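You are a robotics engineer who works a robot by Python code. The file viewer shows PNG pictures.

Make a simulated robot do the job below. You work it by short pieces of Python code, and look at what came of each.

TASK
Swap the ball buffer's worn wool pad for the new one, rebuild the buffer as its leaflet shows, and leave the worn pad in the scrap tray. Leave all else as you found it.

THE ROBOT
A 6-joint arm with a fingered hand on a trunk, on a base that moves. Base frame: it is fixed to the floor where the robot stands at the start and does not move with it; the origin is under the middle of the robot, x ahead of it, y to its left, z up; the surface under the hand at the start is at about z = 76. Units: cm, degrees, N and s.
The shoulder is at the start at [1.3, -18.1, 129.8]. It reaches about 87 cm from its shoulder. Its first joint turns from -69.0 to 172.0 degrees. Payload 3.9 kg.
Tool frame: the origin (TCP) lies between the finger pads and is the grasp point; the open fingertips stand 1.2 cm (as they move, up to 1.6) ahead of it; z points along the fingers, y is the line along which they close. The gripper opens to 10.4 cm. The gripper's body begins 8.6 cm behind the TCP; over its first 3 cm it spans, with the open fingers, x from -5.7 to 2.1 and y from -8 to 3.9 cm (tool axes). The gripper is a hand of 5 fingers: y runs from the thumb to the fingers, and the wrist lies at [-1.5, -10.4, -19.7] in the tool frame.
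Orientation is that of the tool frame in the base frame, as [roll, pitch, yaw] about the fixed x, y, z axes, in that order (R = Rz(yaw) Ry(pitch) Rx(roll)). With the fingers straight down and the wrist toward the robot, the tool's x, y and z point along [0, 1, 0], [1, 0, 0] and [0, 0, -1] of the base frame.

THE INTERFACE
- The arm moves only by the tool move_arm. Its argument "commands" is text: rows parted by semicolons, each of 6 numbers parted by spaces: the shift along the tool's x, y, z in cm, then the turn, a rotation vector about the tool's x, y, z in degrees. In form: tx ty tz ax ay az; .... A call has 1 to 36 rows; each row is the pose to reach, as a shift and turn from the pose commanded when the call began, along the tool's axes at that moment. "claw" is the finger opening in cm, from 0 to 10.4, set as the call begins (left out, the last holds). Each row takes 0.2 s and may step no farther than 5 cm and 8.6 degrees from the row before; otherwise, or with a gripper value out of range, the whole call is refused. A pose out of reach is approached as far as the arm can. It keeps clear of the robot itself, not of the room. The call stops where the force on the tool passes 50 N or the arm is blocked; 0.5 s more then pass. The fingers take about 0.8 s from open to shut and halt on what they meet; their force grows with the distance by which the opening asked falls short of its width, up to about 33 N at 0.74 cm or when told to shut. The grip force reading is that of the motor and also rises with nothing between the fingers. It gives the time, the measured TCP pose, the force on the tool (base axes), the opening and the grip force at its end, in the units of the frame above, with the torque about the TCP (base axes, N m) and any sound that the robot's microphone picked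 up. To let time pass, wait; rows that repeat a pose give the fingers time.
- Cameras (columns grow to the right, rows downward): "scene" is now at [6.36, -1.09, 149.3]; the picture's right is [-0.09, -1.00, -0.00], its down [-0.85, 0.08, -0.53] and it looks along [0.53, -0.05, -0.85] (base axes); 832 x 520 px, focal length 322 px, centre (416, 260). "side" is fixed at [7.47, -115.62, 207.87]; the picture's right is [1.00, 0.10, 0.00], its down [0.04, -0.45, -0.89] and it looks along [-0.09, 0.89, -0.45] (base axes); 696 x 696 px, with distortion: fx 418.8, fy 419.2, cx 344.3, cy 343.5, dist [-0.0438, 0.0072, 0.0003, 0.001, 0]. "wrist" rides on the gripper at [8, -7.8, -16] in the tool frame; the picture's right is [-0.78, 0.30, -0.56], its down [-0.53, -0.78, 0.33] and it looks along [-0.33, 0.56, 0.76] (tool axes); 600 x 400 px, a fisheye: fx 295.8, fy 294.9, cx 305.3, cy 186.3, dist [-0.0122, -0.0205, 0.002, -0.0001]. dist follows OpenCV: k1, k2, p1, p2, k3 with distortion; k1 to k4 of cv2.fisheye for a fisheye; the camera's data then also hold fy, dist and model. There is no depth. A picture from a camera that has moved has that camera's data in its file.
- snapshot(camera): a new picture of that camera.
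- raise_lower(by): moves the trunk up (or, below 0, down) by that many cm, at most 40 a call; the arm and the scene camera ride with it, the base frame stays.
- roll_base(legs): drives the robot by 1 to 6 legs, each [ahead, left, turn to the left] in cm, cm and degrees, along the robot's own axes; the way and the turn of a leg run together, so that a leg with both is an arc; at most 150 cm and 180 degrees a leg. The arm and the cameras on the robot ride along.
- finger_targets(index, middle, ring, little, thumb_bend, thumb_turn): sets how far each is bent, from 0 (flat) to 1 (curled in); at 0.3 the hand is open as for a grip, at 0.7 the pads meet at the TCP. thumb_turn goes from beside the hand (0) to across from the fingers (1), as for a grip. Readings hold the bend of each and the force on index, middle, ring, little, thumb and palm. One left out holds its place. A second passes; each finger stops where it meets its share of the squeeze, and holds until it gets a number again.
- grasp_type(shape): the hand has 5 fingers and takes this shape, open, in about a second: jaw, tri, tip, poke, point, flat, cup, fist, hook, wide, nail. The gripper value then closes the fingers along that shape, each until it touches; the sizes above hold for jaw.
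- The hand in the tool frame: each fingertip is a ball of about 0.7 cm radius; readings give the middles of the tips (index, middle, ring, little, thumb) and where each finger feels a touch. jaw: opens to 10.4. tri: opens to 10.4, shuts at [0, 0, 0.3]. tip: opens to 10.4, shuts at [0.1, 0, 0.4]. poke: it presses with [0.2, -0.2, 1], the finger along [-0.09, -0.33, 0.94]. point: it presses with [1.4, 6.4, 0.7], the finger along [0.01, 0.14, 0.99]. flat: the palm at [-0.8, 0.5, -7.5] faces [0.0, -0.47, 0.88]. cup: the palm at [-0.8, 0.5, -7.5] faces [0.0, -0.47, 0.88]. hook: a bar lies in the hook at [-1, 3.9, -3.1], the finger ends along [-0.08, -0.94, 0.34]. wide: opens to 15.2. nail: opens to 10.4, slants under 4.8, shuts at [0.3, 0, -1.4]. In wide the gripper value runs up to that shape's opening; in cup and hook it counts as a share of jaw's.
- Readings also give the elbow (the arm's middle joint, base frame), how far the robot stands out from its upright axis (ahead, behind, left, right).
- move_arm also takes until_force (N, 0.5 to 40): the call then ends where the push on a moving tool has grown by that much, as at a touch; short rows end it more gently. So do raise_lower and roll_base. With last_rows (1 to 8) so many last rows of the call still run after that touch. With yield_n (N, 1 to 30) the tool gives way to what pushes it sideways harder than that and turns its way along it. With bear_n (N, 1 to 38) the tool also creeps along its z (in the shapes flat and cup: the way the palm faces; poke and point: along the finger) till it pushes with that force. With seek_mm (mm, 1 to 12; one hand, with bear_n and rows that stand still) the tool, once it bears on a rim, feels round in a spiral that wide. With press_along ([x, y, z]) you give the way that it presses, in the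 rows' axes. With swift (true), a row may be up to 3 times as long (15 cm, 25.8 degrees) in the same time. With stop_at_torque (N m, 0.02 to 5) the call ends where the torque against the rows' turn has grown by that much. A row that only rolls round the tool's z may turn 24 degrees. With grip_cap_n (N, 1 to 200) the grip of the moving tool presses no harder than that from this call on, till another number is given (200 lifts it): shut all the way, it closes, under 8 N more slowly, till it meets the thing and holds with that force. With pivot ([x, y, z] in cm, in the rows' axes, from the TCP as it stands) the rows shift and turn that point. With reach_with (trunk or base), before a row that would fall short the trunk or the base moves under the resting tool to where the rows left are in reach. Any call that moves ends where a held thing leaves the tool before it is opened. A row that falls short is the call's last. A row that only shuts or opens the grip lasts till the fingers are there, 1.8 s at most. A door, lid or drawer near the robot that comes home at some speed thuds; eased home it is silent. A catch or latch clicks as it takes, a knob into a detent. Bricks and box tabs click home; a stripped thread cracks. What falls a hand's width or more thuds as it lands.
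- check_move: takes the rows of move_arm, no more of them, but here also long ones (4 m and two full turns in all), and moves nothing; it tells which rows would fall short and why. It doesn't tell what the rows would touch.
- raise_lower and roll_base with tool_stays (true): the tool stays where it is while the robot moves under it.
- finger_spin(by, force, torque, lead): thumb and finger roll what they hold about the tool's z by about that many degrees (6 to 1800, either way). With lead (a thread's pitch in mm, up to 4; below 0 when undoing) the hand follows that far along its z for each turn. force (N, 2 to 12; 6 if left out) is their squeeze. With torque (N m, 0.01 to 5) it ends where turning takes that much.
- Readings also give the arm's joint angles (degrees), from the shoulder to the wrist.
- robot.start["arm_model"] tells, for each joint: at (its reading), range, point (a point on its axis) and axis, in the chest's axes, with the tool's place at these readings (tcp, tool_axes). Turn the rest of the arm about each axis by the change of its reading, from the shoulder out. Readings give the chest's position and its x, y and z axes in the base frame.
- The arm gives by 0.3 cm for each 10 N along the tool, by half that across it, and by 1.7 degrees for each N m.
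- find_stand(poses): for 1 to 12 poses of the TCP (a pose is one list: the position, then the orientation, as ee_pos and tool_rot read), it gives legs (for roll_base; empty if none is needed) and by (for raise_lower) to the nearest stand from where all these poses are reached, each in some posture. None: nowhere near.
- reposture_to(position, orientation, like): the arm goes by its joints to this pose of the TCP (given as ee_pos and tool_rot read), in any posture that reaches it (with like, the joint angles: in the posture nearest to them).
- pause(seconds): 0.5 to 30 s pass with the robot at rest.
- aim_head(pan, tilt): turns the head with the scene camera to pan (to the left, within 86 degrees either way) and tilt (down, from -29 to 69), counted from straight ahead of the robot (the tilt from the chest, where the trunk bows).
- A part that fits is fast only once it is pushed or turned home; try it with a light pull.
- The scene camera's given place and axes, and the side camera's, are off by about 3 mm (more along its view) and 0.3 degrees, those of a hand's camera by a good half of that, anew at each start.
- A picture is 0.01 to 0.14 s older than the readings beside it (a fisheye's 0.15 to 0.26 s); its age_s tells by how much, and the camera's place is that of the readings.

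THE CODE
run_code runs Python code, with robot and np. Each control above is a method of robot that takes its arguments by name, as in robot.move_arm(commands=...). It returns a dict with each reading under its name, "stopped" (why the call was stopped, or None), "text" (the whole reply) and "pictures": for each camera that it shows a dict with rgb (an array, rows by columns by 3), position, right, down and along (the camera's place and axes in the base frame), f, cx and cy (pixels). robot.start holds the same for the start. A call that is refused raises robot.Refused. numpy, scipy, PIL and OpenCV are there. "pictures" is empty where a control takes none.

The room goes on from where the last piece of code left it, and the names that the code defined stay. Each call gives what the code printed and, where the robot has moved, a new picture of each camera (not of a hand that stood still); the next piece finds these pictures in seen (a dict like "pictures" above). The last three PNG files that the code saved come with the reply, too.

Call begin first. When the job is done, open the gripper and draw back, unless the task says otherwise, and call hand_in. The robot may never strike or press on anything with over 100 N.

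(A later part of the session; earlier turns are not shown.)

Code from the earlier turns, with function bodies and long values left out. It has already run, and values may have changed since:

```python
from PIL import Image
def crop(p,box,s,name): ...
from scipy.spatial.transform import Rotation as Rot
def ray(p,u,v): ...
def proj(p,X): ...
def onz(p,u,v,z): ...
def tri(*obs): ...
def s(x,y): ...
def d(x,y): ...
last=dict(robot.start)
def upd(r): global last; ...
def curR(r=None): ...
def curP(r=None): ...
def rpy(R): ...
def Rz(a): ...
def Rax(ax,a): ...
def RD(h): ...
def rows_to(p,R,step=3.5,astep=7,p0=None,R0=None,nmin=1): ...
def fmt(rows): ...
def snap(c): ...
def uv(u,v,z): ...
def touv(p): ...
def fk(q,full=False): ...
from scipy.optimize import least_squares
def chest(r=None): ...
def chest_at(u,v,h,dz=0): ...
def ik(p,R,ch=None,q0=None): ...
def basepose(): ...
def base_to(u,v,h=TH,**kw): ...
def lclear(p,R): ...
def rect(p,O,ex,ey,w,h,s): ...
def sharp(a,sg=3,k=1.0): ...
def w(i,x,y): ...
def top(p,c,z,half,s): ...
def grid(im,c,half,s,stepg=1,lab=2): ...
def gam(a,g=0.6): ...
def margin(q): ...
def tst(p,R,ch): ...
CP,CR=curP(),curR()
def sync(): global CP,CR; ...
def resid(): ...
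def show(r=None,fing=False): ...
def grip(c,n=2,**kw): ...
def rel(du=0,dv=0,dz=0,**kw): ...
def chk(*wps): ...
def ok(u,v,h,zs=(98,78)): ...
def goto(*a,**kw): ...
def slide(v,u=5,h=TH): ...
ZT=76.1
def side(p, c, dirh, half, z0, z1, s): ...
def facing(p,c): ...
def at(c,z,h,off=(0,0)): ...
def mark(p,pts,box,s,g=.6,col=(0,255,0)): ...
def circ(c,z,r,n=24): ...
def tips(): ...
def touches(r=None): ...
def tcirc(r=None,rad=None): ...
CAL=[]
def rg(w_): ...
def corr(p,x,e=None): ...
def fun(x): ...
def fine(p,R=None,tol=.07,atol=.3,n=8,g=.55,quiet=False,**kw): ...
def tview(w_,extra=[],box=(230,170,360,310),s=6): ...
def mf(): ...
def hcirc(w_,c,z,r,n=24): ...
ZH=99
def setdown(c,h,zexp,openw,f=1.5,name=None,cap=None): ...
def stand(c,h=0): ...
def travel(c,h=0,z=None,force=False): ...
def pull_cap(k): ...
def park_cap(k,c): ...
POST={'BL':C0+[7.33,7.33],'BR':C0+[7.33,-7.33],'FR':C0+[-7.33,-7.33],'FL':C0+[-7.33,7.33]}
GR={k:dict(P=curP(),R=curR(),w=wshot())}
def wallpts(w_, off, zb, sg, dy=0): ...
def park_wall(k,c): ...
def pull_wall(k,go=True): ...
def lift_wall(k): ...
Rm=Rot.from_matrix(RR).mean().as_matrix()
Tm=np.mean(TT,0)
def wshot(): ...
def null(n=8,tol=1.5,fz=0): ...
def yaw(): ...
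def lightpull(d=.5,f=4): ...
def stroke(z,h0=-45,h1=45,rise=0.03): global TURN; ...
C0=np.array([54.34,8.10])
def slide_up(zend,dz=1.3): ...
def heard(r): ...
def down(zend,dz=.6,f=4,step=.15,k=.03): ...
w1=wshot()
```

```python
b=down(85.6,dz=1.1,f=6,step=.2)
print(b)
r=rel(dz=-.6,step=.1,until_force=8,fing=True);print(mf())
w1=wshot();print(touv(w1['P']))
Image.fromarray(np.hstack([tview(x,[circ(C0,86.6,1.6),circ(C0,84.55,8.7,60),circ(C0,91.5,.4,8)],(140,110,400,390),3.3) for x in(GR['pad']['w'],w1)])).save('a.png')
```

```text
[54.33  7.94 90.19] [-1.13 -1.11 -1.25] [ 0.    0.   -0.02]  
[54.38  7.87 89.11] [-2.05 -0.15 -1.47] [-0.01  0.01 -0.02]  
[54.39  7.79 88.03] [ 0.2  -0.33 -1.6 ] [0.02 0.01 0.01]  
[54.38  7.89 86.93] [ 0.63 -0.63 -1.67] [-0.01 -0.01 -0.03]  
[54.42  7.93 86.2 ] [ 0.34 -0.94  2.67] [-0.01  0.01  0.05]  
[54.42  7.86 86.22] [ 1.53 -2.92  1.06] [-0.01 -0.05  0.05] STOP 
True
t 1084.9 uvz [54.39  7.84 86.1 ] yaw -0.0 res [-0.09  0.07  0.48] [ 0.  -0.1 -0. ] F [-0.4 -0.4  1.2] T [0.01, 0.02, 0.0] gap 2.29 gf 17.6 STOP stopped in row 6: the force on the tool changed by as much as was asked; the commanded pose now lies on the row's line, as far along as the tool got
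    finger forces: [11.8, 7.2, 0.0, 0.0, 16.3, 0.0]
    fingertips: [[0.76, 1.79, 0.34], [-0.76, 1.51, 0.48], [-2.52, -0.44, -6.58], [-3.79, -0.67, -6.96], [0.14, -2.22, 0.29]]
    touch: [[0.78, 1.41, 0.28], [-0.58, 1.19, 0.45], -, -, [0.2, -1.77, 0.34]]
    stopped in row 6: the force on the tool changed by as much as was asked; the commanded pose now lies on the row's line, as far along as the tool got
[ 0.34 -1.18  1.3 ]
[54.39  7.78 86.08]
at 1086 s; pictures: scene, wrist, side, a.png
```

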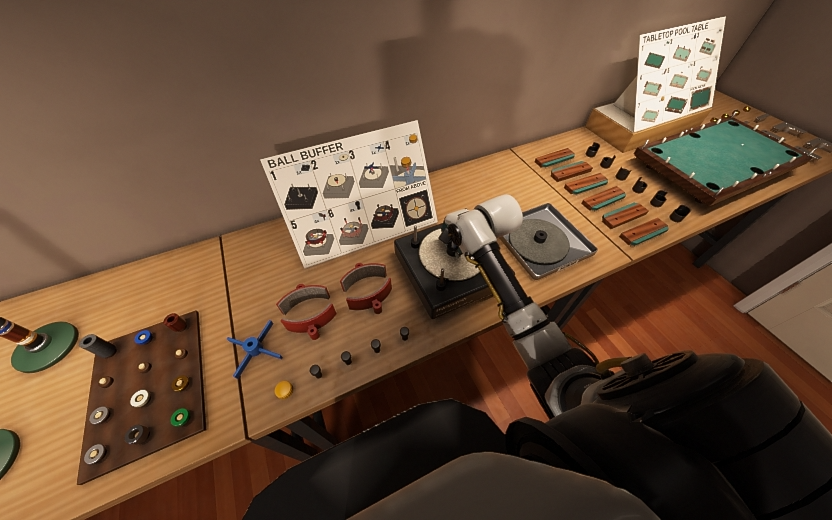

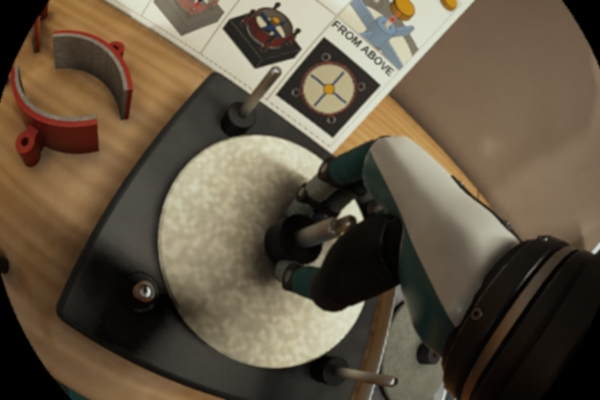

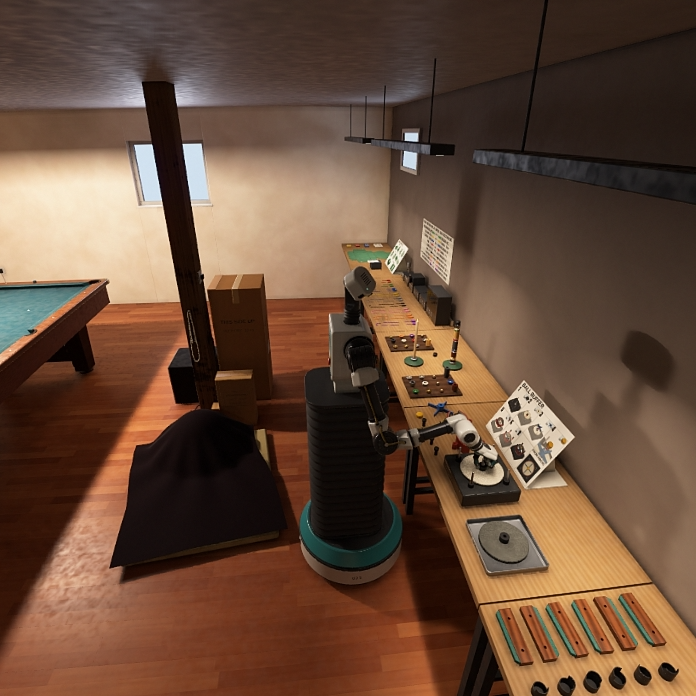

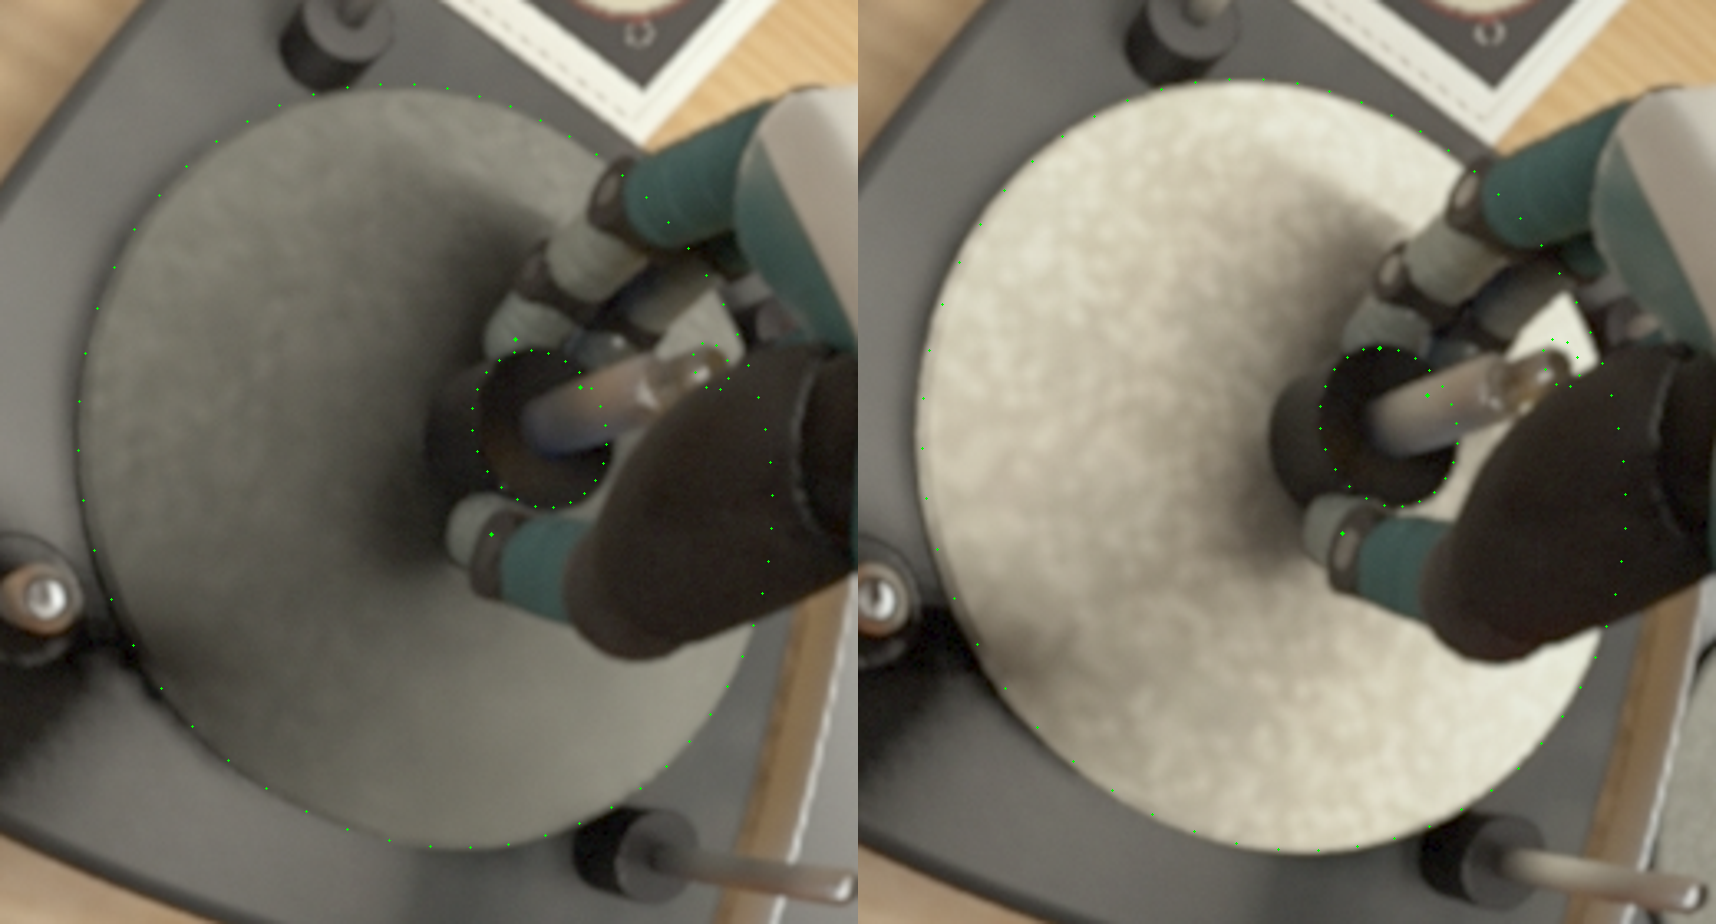

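```python
grip(5.2,n=4)
r=rel(dz=94-CP[2],step=.6,until_force=4)
rel(dz=ZH-CP[2],quiet=True)
def pick(c,z,h=0,off=(0,.08),openw=5.2,cap=12,zh=None):
    travel(c,h)
    goto(*at(c,90,h,off),quiet=True,claw=openw)
    fine(*at(c,zh or z+3.5,h,off),tol=.12,n=4)
    wa=wshot()
    r=goto(at(c,z,h,off)[0]+(CP-curP()),step=.4,until_force=3,quiet=True)
    assert not r['stopped'] or curP()[2]<z+.25
    fine(*at(c,z,h,off),n=6)
    wb=wshot()
    grip(0,n=7,grip_cap_n=cap);print(mf())
    wc=wshot()
    r=rel(dz=3,step=.4,until_force=8,fing=True);print(mf())
    wd=wshot()
    print('grasp z',wc['P'][2])
    return wa,wb,wc,wd
cS=(53.95,61.1)
ws=pick(cS,ZT+3.0)
def spid(w_,o,zt,dy=0):
    out=[hcirc(w_,o,zt,1.65),hcirc(w_,o,zt,.62,12)]
    for a in(45,135,225,315):
        a=np.radians(a+dy);out.append(np.array([w_['P']+w_['R']@np.array([o[0]+r*np.cos(a),o[1]+r*np.sin(a),zt+1.6]) for r in np.arange(2.1,7.2,.5)]))
    return out
Image.fromarray(np.hstack([tview(x,spid(x,(0,0),-.6),(180,140,370,350),4) for x in ws[1::2]])).save('a.png')
```

```text
t 1088.0 uvz [54.39  7.71 86.14] yaw -0.0 res [ 0.01 -0.12  0.04] [0. 0. 0.] F [ 0.2 -0.1  0.4] T [0.04, 0.01, 0.02] gap 5.22 gf 0.0 
    mean force: [-0.1, -0.4, 0.56]
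    finger forces: [0.1, 0.0, 0.1, 0.1, 0.0, 0.1]
    fingertips: [[0.94, 3.33, 0.48], [-0.73, 3.33, 0.43], [-2.48, -0.74, -5.45], [-3.7, -0.86, -6.16], [0.06, -3.42, 0.3]]
t 1091.5 uvz [54.45  7.97 93.78] yaw -0.0 res [ 0.07  0.13 -0.22] [0. 0. 0.] F [ 0.4 -0.3  0.3] T [0.01, 0.01, 0.01] gap 5.22 gf 0.1 
base (array([ 4.07, 95.93]), 10.8) None
fine 2 err [0.04 0.04 0.01] [-0.29 -0.06 -0.  ] at [53.91 61.14 82.61]
fine 5 err [ 0.11 -0.18 -0.07] [-0.14  0.18  0.1 ] at [53.98 60.92 79.03]
t 1108.3 uvz [53.98 60.96 79.04] yaw 0.1 res [0.13 0.   0.07] [-0.3  0.1 -0. ] F [-0.4  0.1  0.8] T [-0.02, -0.04, 0.0] gap 2.55 gf 8.4 
    mean force: [0.11, 0.11, 0.21]
    finger forces: [3.9, 3.5, 0.0, 0.0, 7.2, 0.0]
    fingertips: [[0.91, 1.75, 0.43], [-0.86, 1.93, 0.31], [-2.48, -0.7, -6.28], [-3.55, -0.65, -6.91], [-0.03, -2.24, 0.2]]
    touch: [[0.64, 1.16, 0.37], [-0.65, 1.48, 0.24], -, -, [-0.2, -1.7, 0.33]]
[-0.34  0.07  0.25]
t 1111.4 uvz [53.88 61.23 82.  ] yaw 0.1 res [0.03 0.28 0.03] [-0.3  0.1 -0. ] F [-0.4  0.3 -1.1] T [0.01, 0.02, -0.01] gap 2.45 gf 11.2 
    finger forces: [5.2, 6.0, 0.0, 0.0, 10.0, 0.0]
    fingertips: [[0.81, 1.74, 0.3], [-0.86, 1.93, 0.31], [-2.49, -0.43, -6.6], [-3.71, -0.59, -7.02], [-0.03, -2.16, 0.28]]
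    touch: [[0.6, 1.21, 0.35], [-0.72, 1.44, 0.37], -, -, [-0.27, -1.71, 0.37]]
[-0.14 -0.04 -0.68]
grasp z 79.07309151943267
at 1113 s; pictures: scene, wrist, side, a.png
```

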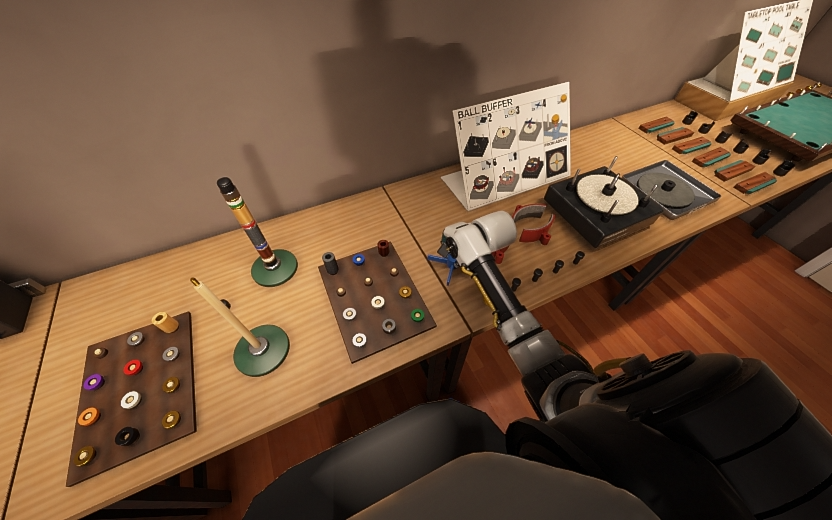

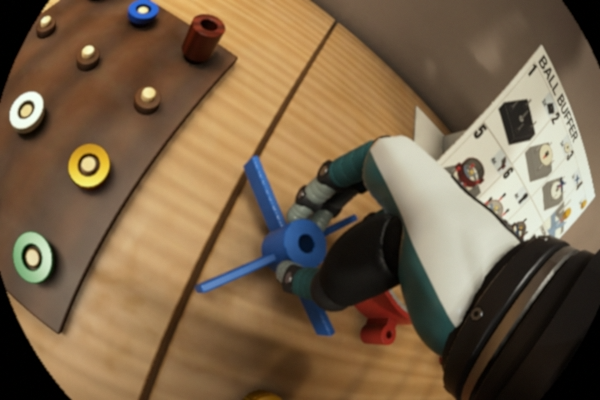

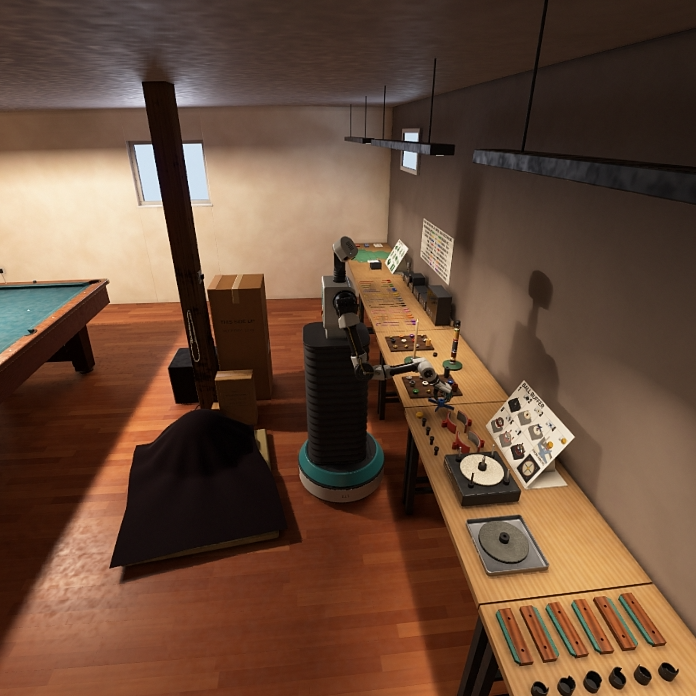

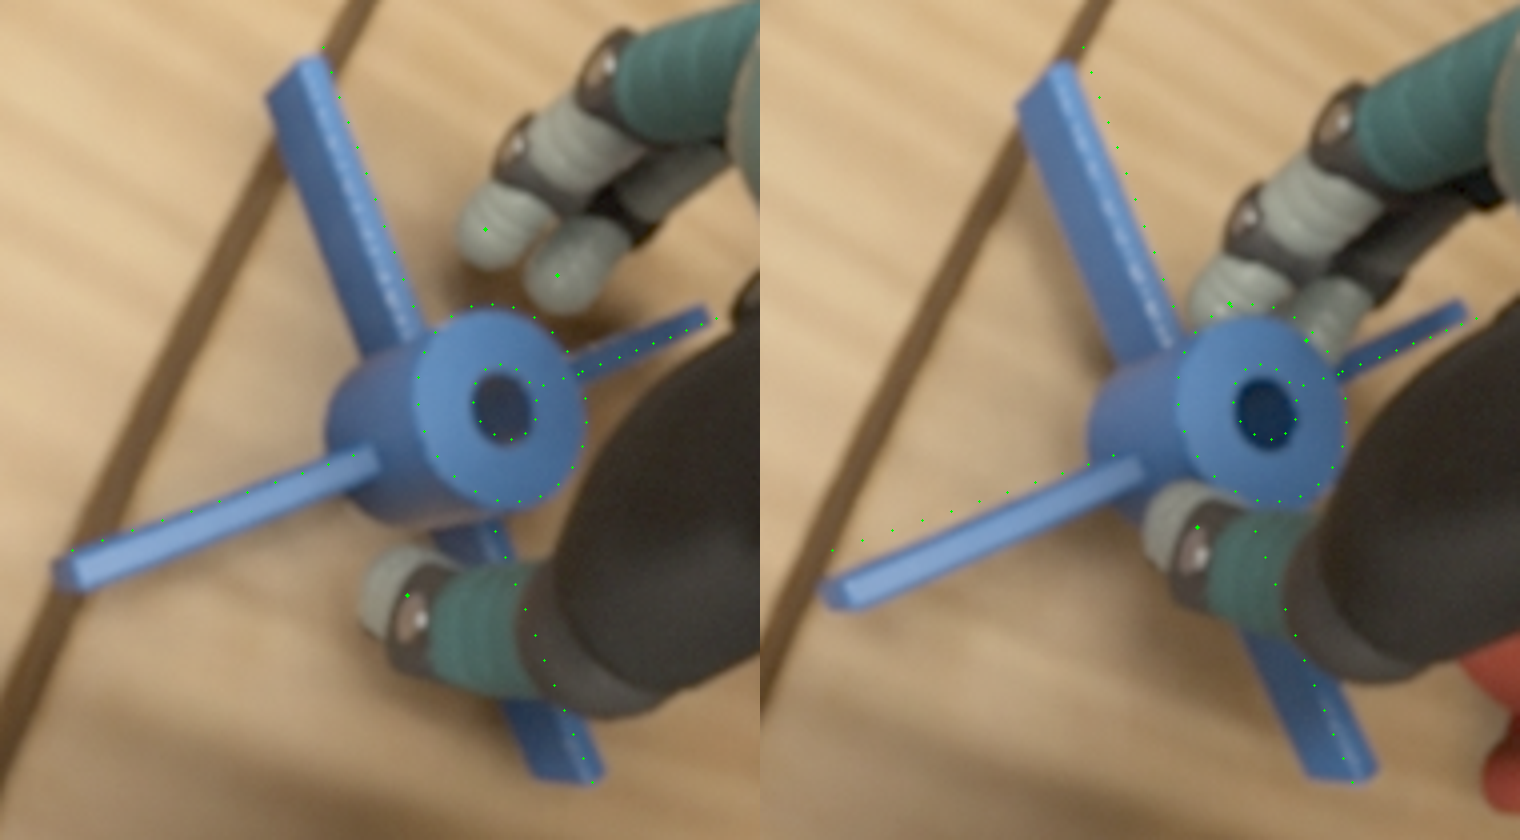

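```python
TC=dict(position=Tm,right=Rm[:,0],down=Rm[:,1],along=Rm[:,2],f=295.8,fy=294.9,cx=305.3,cy=186.3,dist=CAL[0]['dist'],model='fisheye')
def px(box,s,x,y): return np.array([box[0]+(x+.5)/s-.5,box[1]+(y+.5)/s-.5])
def fitpose(model,pix,x0,sig=(1,1,.1,3,3,20),sp=.5):
    model=np.array(model,float);pix=np.array(pix);x0=np.array(x0,float)
    def f(x):
        X=model@Rot.from_rotvec(np.radians(x[3:])).as_matrix().T+x[:3]
        return np.r_[((proj(TC,X)-pix)/sp).ravel(),(x-x0)/np.array(sig)]
    s_=least_squares(f,x0);print('fit',s_.x,'sd',np.sqrt(np.diag(np.linalg.inv(s_.jac.T@s_.jac))),'res',(s_.fun[:-6]*sp).round(1));return s_.x
bx=(180,140);r7=7.05/2**.5
mS=[(0,0,0),(r7,r7,1.6),(r7,-r7,1.6),(-r7,r7,1.6),(-r7,-r7,1.6)]
x1=fitpose(mS,[px(bx,4,*q) for q in[(502,410),(314,60),(80,572),(703,311),(592,770)]],[0,0,-.63,0,0,0])
x2=fitpose(mS,[px(bx,4,*q) for q in[(505,415),(305,65),(86,592),(702,307),(606,768)]],[0,0,-.63,0,0,0])
```

```text
fit [-0.11 -0.05 -0.37 -0.85  1.   -2.38] sd [0.03 0.03 0.05 0.43 0.41 0.18] res [-0.  -0.1 -0.7 -0.9  0.6 -0.   0.4  0.2 -0.   0.8]
fit [-0.15 -0.13 -0.44 -0.57  0.7  -4.11] sd [0.03 0.03 0.05 0.43 0.4  0.18] res [-0.1 -0.3 -0.7 -0.6  0.9 -0.1  0.4 -0.2 -0.3  1.1]
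at 1113 s; pictures: none, as the robot has not moved
```

```python
rel(dz=90-CP[2],quiet=True)
C0=np.array([54.37,8.07]);POST={'BL':C0+[7.33,7.33],'BR':C0+[7.33,-7.33],'FR':C0+[-7.33,-7.33],'FL':C0+[-7.33,7.33]}
oS=(-.06,-.15);hS=41
travel(C0,hS)
fine(*at(C0,95.2,hS,oS),tol=.07)
w1=wshot();print(touv(w1['P']+w1['R']@np.r_[oS,3]))
Image.fromarray(tview(w1,spid(w1,oS,-.6,-4)+[circ(C0,86.6,1.6),circ(C0,91.5,.4,8)],(170,140,370,350),5)).save('a.png')
b=down(92.0)
```

```text
base (array([ 4.8 , 34.01]), 11.4) None
fine 1 err [-0.   -0.    0.02] [ 0.06  0.08 -0.1 ] at [54.44  8.21 95.22]
[54.44  7.95 92.21]
[54.49  8.21 94.58] [ 0.14 -0.25 -0.36] [0.01 0.   0.02]  
[54.28  8.27 93.95] [ 0.03 -0.02 -0.36] [-0.02  0.01  0.  ]  
[54.35  8.3  93.48] [ 0.04  0.09 -0.72] [-0.01  0.    0.01]  
[54.43  8.34 92.82] [-0.45  0.18 -0.24] [0.03 0.02 0.  ]  
[54.43  8.16 92.23] [-1.33  1.32 -0.46] [-0.01  0.03  0.  ]  
[54.5   8.08 91.98] [-0.31  1.7   0.21] [ 0.03  0.01 -0.04]
at 1135 s; pictures: scene, wrist, side, a.png
```

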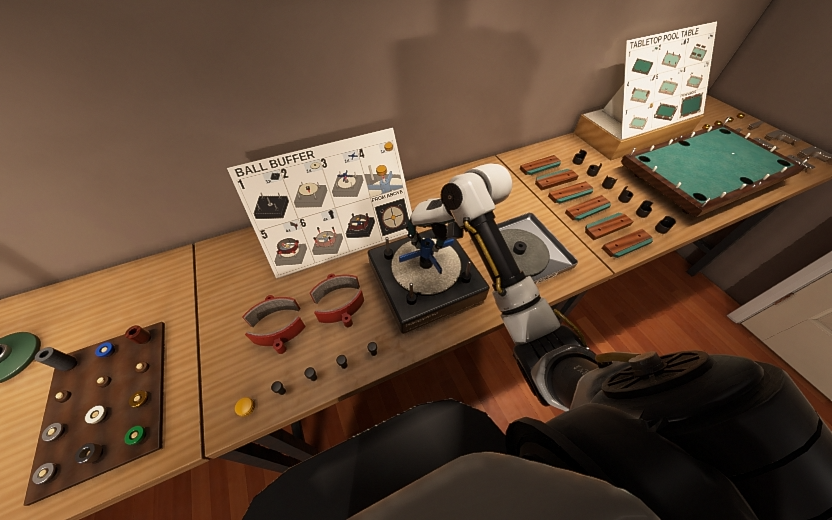

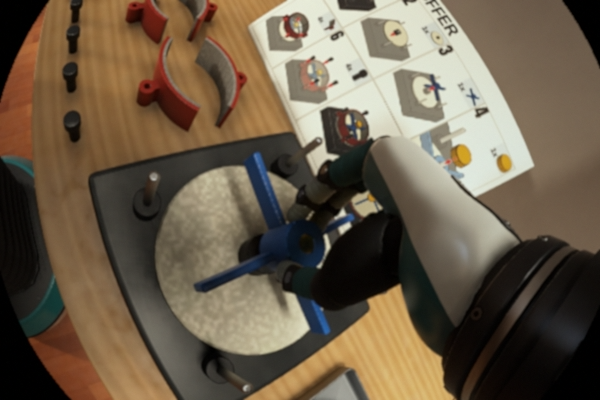

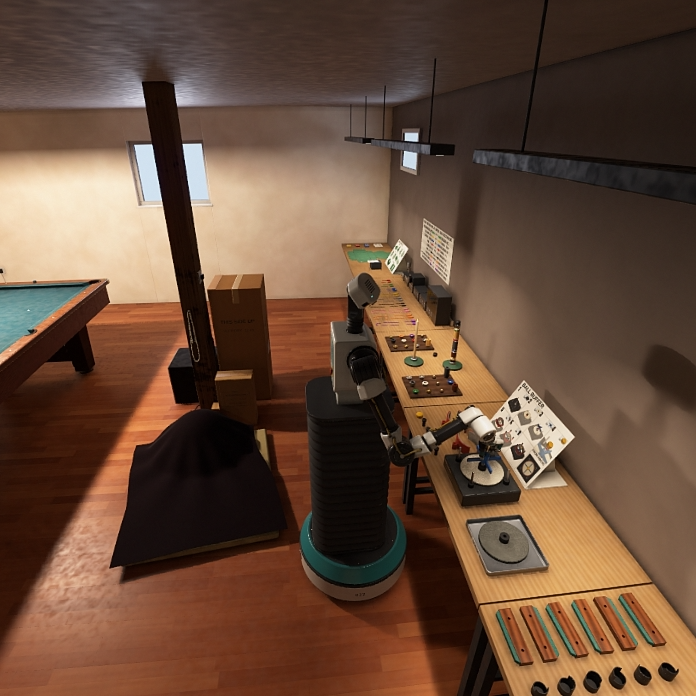

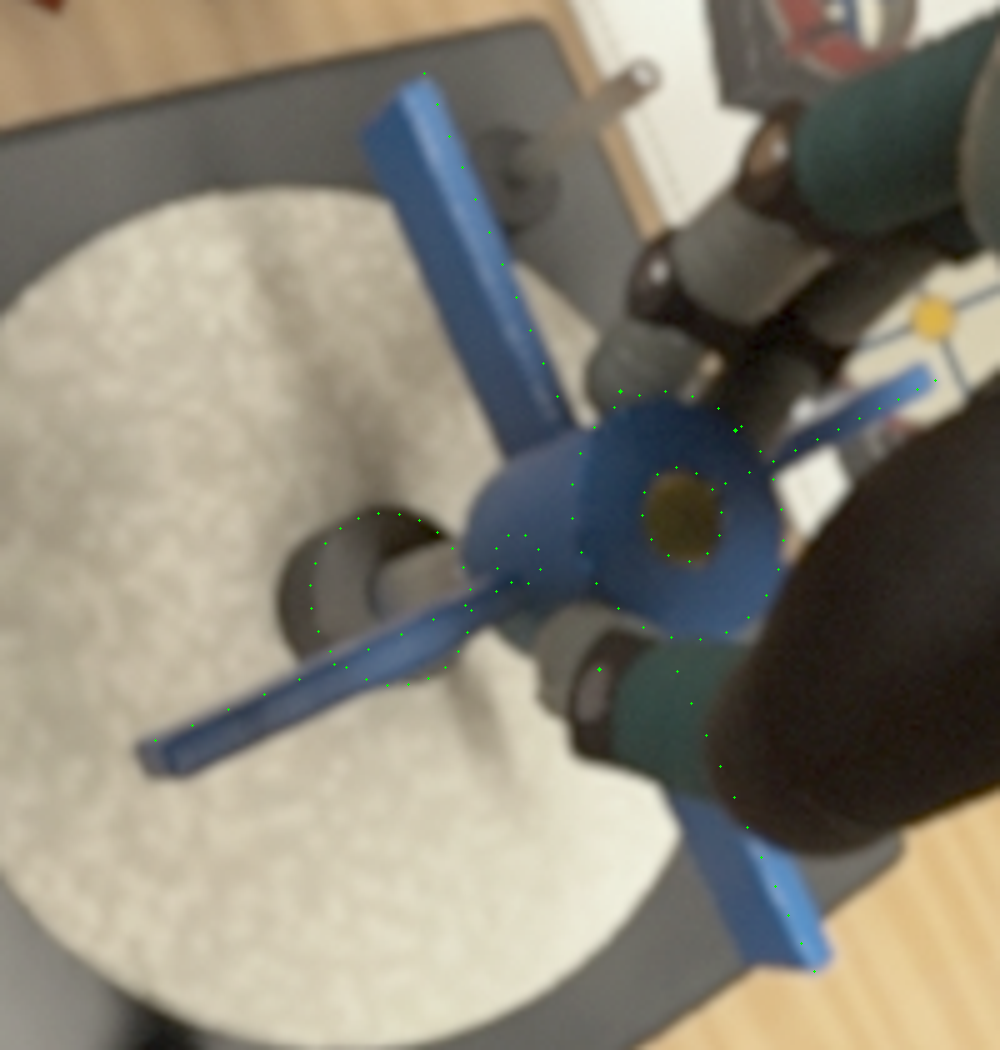

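```python
b=down(89.0,dz=1.0,f=6,step=.2)
r=rel(dz=-.5,step=.1,until_force=6);print(mf())
w1=wshot();print(touv(w1['P']))
assert curP()[2]<89.9
grip(5.2,n=4)
r=rel(dz=94-CP[2],step=.6,until_force=4)
w2=wshot()
rel(dz=ZH-CP[2],quiet=True)
goto(*at(C0+[7,-8],98,0),quiet=True)
w3=wshot()
Image.fromarray(np.hstack([tview(w2,[circ(C0,90.2,1.65),circ(C0,91.5,.4,8)],(170,150,350,330),4),grid(gam(top(w3,C0,88.6,9,40)),C0,9,40)])).save('a.png')
```

```text
[54.27  8.27 91.05] [-1.66  2.97  1.42] [ 0.04 -0.02 -0.03]  
[54.24  8.35 89.97] [-1.    0.16 -0.37] [ 0.   -0.02 -0.01]  
[54.25  8.32 89.8 ] [-0.84  1.3   1.33] [ 0.    0.   -0.04] STOP 
t 1143.9 uvz [54.28  8.34 89.73] yaw 40.7 res [ 0.   -0.05  0.45] [-0.2 -0.2 -0.1] F [0.2 0.1 0.8] T [-0.05, 0.02, -0.01] gap 2.4 gf 11.9 STOP stopped in row 5: the force on the tool changed by as much as was asked; the commanded pose now lies on the row's line, as far along as the tool got
    touch: [[0.6, 1.27, 0.42], [-0.72, 1.45, 0.17], -, -, [-0.17, -1.73, 0.27]]
    stopped in row 5: the force on the tool changed by as much as was asked; the commanded pose now lies on the row's line, as far along as the tool got
[-0.19  0.09  0.86]
[54.3   8.27 89.74]
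t 1147.0 uvz [54.32  8.41 89.69] yaw 40.8 res [ 0.04  0.07 -0.04] [ 0.1 -0.1  0.1] F [-0.4 -0.   0.2] T [0.02, 0.01, 0.0] gap 5.18 gf 0.0 
    mean force: [0.12, 0.29, 0.32]
    finger forces: [0.1, 0.0, 0.0, 0.0, 0.1, 0.0]
    fingertips: [[0.88, 3.29, 0.41], [-0.83, 3.29, 0.25], [-2.46, -0.66, -5.59], [-3.74, -0.83, -6.23], [-0.06, -3.47, 0.26]]
t 1149.4 uvz [54.31  8.45 93.96] yaw 40.8 res [ 0.03  0.12 -0.04] [ 0.1 -0.1  0.1] F [-0.5 -0.2 -0.5] T [0.03, 0.04, 0.03] gap 5.18 gf 0.1
at 1153 s; pictures: scene, wrist, side, a.png
```

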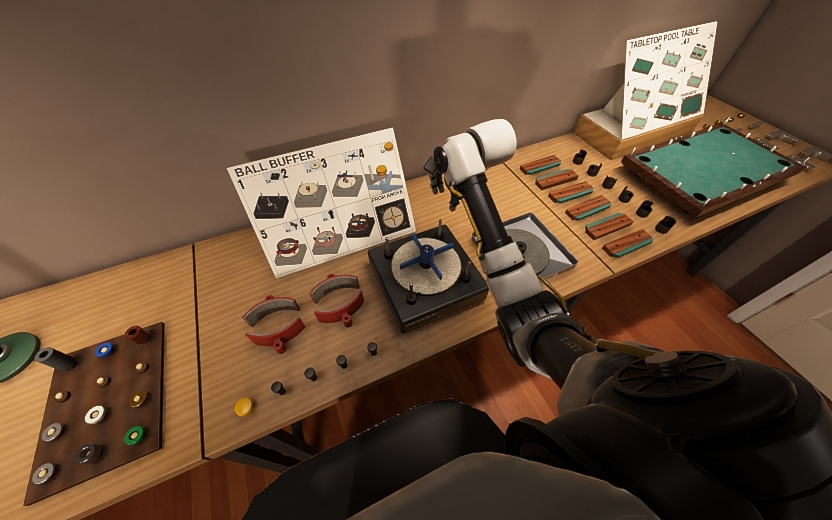

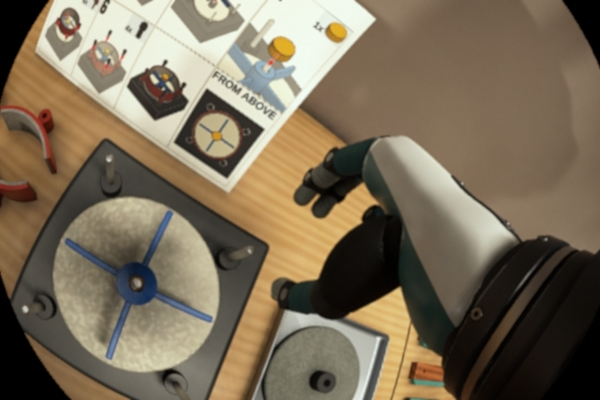

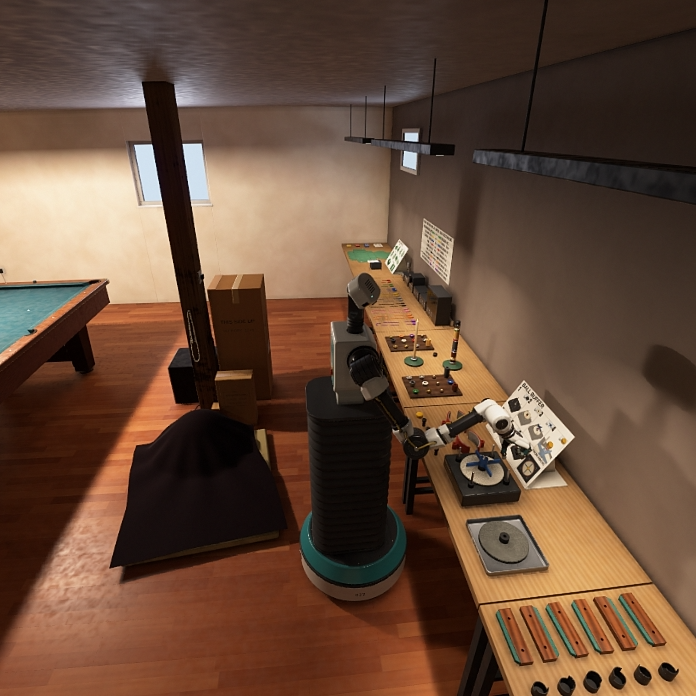

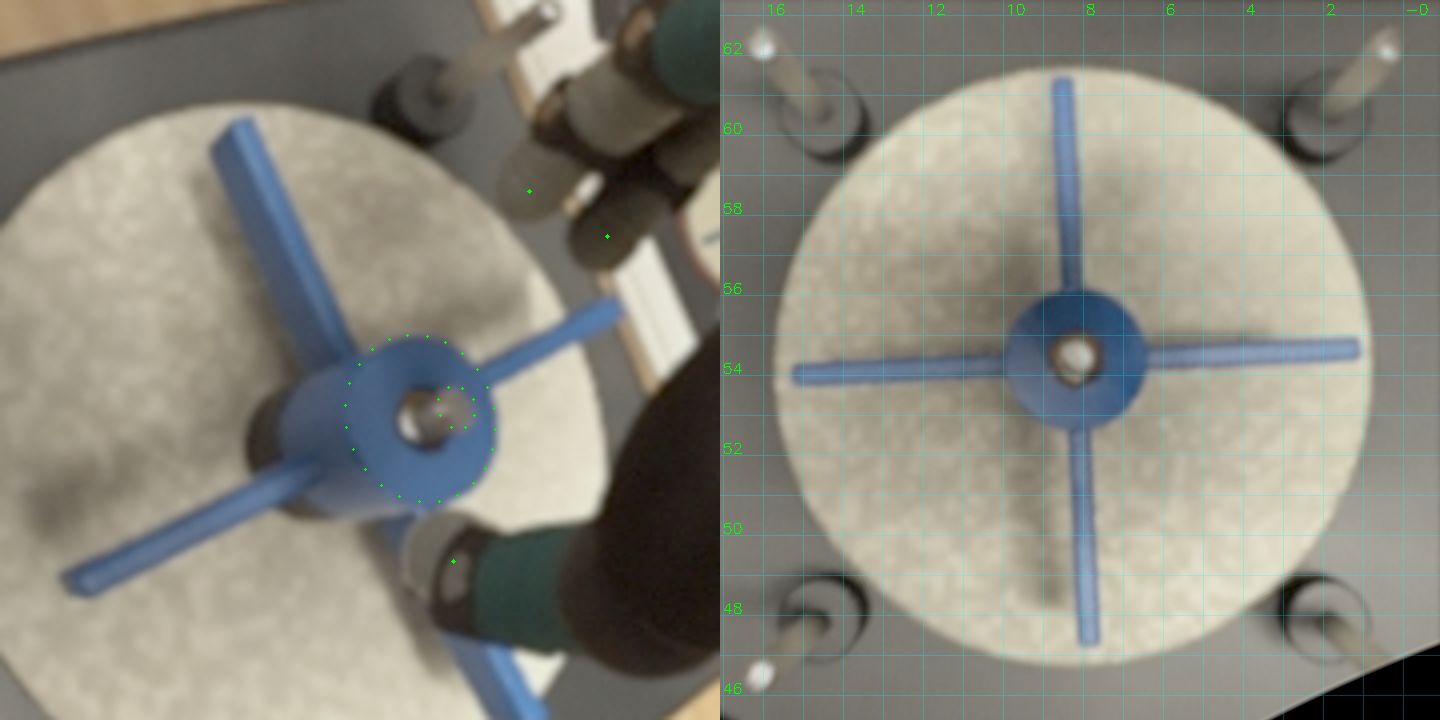

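```python
def spangle(w_):
    im=top(w_,C0,88.6,9,40).astype(float);m=(im[...,2]-im[...,0]>25)
    ys,xs=np.nonzero(m);u=9-ys/40;v=9-xs/40;r=np.hypot(u,v);s_=(r>3)&(r<7.3)
    return np.degrees(np.angle(np.exp(4j*np.arctan2(v[s_],u[s_])).mean()))/4
print(spangle(w3))
def squarespider(a):
    goto(*at(C0,ZH-2,45+a),quiet=True)
    fine(*at(C0,93,45+a,(0,.08)),tol=.12,n=3)
    r=goto(CP+uv(0,0,89.75-93),step=.4,until_force=4,quiet=True)
    fine(*at(C0,89.75,45+a,(0,.08)),n=5)
    grip(0,n=7,grip_cap_n=5)
    goto(CP,Rz(-a)@CR,astep=1,hold=2)
    grip(5.2,n=4,quiet=True)
    rel(dz=94-CP[2],step=.6,until_force=4,quiet=True)
    rel(dz=98-CP[2],quiet=True)
    goto(*at(C0+[7,-8],98,0),quiet=True)
    return wshot()
w3=squarespider(spangle(w3));print(spangle(w3))
```

```text
2.729207506429611
fine 2 err [-0.   -0.07  0.1 ] [-0.07 -0.31  0.17] at [54.32  7.94 93.1 ]
fine 4 err [ 0.01 -0.04  0.03] [-0.05 -0.09  0.17] at [54.33  7.97 89.78]
t 1165.9 uvz [54.35  8.18 89.78] yaw 47.9 res [-0.    0.23 -0.04] [-0.3  0.1  0.6] F [-0.7  2.3  0.7] T [0.02, -0.02, -0.05] gap 2.38 gf 4.6 
    mean force: [-0.13, 1.03, 0.25]
    finger forces: [2.3, 3.1, 0.0, 0.0, 4.5, 0.0]
    fingertips: [[0.79, 1.96, 0.41], [-0.9, 1.89, 0.48], [-2.5, -0.49, -6.25], [-3.68, -0.7, -6.84], [-0.03, -2.26, 0.38]]
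    touch: [[0.53, 1.34, 0.38], [-0.65, 1.35, 0.5], -, -, [0.01, -1.68, 0.29]]
t 1167.1 uvz [54.36  8.17 89.76] yaw 45.2 res [ 0.    0.22 -0.06] [-0.1  0.2  0.6] F [0.5 1.3 0.5] T [-0.01, 0.02, 0.0] gap 2.38 gf 4.9 
    mean force: [-0.49, 1.58, 0.74]
    touch: [[0.59, 1.41, 0.45], [-0.72, 1.34, 0.52], -, -, [0.07, -1.74, 0.32]]
0.779040095559772
at 1175 s; pictures: scene, wrist, side
```

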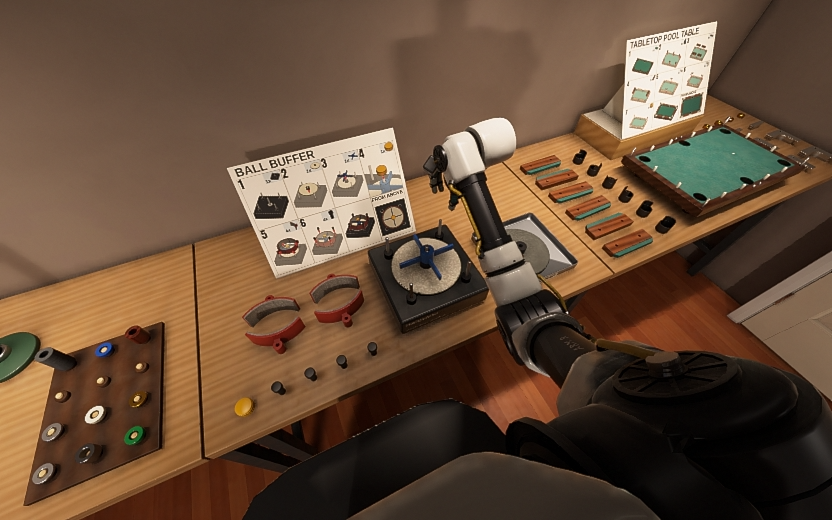

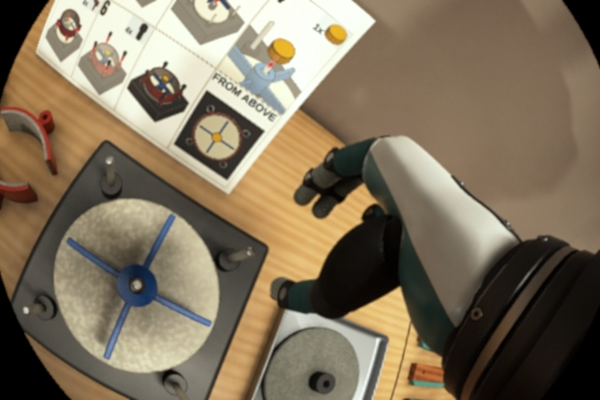

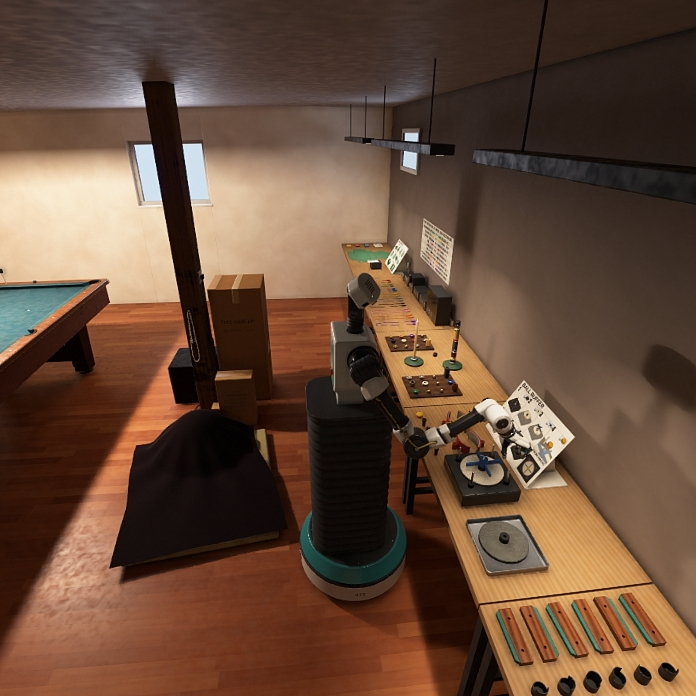

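```python
ws=pick((41.42,56.47),ZT+1.3,cap=10)
Image.fromarray(np.hstack([tview(x,[hcirc(x,(0,0),-.3,1.7),hcirc(x,(0,0),1.3,1.7)],(240,190,350,300),5) for x in ws[1:]])).save('a.png')
```

```text
base (array([ 0.44, 91.46]), 10.7) None
fine 1 err [ 0.06 -0.05 -0.01] [0.1  0.02 0.2 ] at [41.4  56.42 80.89]
fine 5 err [-0.   -0.03  0.06] [-0.23  0.16  0.1 ] at [41.34 56.44 77.46]
t 1192.3 uvz [41.34 56.44 77.45] yaw 0.1 res [ 0.21 -0.06 -0.03] [-0.2  0.1  0. ] F [-0.5  0.3 -0.7] T [-0.01, 0.0, 0.0] gap 2.66 gf 6.7 
    mean force: [-0.13, -0.02, 0.14]
    finger forces: [3.5, 4.2, 0.1, 0.0, 7.4, 0.0]
    fingertips: [[0.83, 1.88, 0.39], [-0.91, 1.76, 0.43], [-2.46, -0.54, -6.47], [-3.73, -0.56, -7.04], [-0.01, -2.31, 0.27]]
    touch: [[0.65, 1.46, 0.42], [-0.6, 1.47, 0.36], -, -, [0.01, -1.86, 0.25]]
[ 0.39 -0.11 -0.61]
t 1195.5 uvz [41.16 56.5  80.53] yaw 0.1 res [0.03 0.01 0.05] [-0.2  0.1  0. ] F [ 0.6  0.1 -0.5] T [0.04, -0.01, -0.01] gap 2.66 gf 7.4 
    finger forces: [3.5, 4.2, 0.0, 0.0, 7.3, 0.1]
    fingertips: [[0.83, 1.88, 0.39], [-0.91, 1.76, 0.43], [-2.46, -0.54, -6.47], [-3.73, -0.56, -7.04], [-0.01, -2.31, 0.27]]
    touch: [[0.59, 1.52, 0.36], [-0.58, 1.41, 0.35], -, -, [-0.04, -1.79, 0.14]]
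[-0.4   0.19 -0.13]
grasp z 77.42147850407252
at 1197 s; pictures: scene, wrist, side, a.png
```

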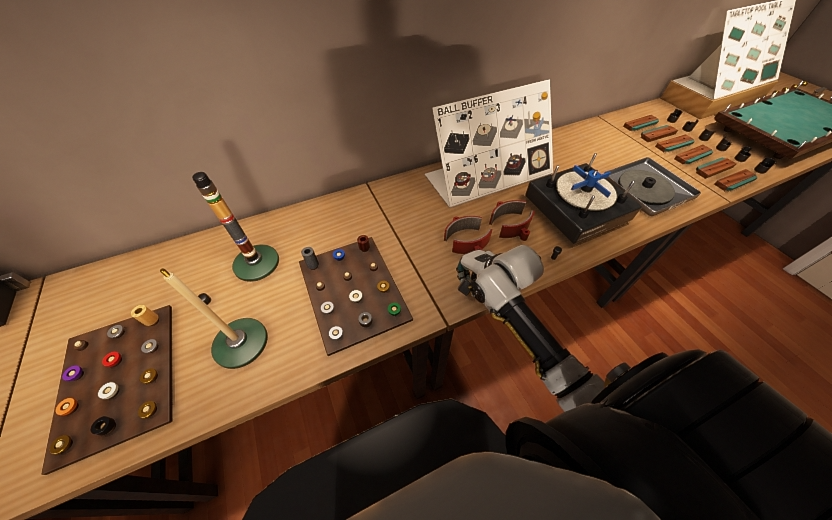

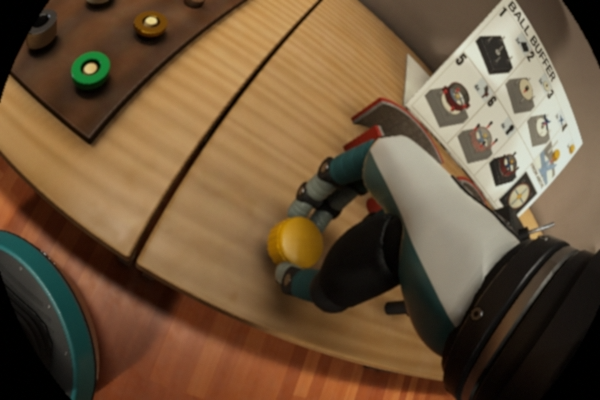

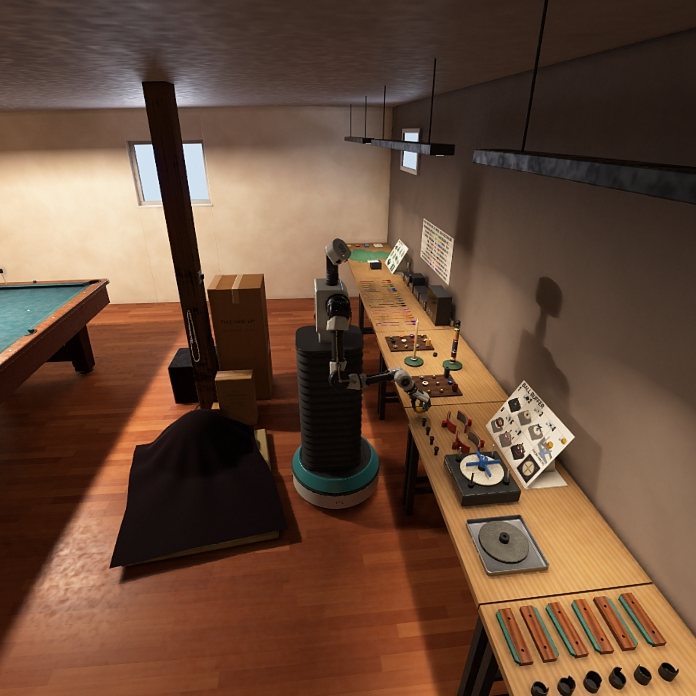

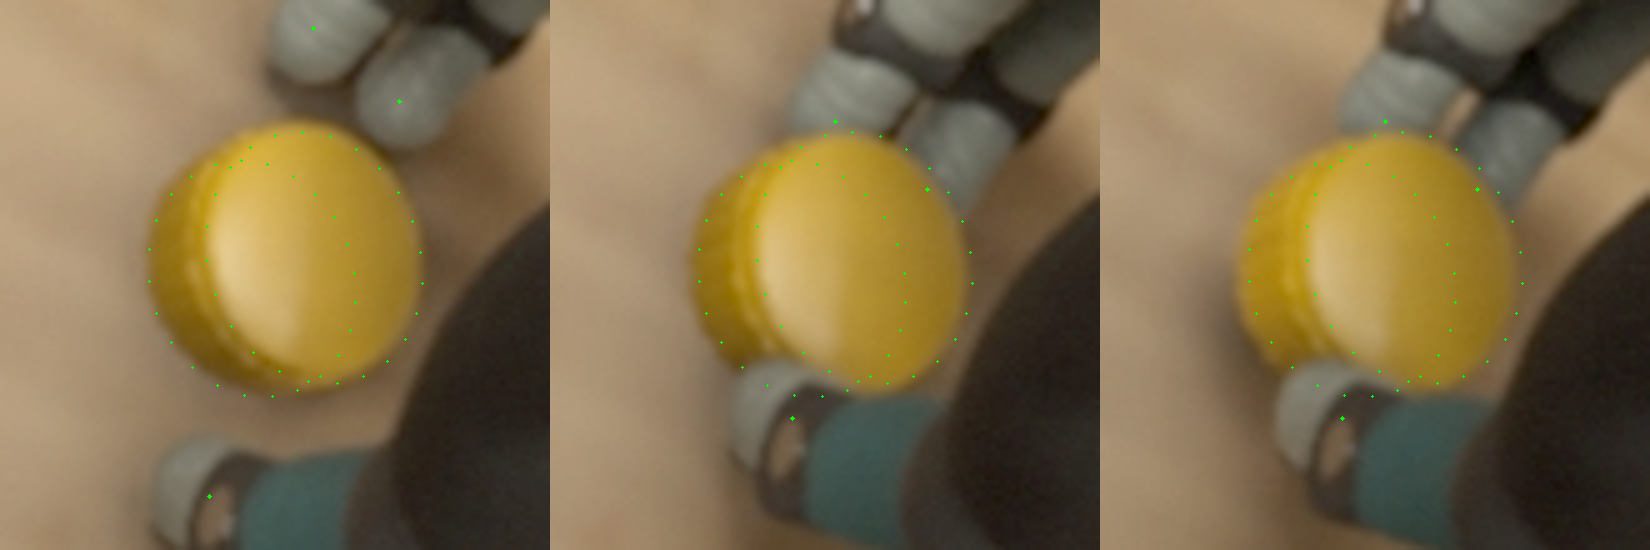

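```python
rel(dz=90-CP[2],quiet=True)
oN=(.09,-.11)
C0=np.array([54.36,8.11])
travel(C0,0)
goto(*at(C0,96,45,oN),quiet=True)
fine(*at(C0,93.4,45,oN),tol=.06)
w1=wshot();print(touv(w1['P']+w1['R']@np.r_[oN,1.3]))
Image.fromarray(tview(w1,[hcirc(w1,oN,-.3,1.7),hcirc(w1,oN,1.3,1.7),circ(C0,90.3,1.65)],(220,190,350,300),7)).save('a.png')
b=down(91.7,dz=.4,f=4,step=.1)
```

```text
base (array([ 4.15, 41.58]), 10.5) None
fine 7 err [ 0.07 -0.01  0.05] [-0.03  0.14  0.  ] at [54.57  8.12 93.45]
[54.37  8.09 92.11]
[54.46  8.14 92.95] [ 0.12 -0.01 -0.13] [0.01 0.03 0.01]  
[54.62  8.1  92.43] [-0.84  0.09 -0.2 ] [-0.01  0.04 -0.04]  
[54.44  8.22 92.27] [ 0.21  0.12 -0.15] [ 0.    0.   -0.02]  
[54.44  8.18 91.99] [-0.54 -0.52  0.96] [ 0.   -0.02 -0.01] STOP
at 1220 s; pictures: scene, wrist, side, a.png
```

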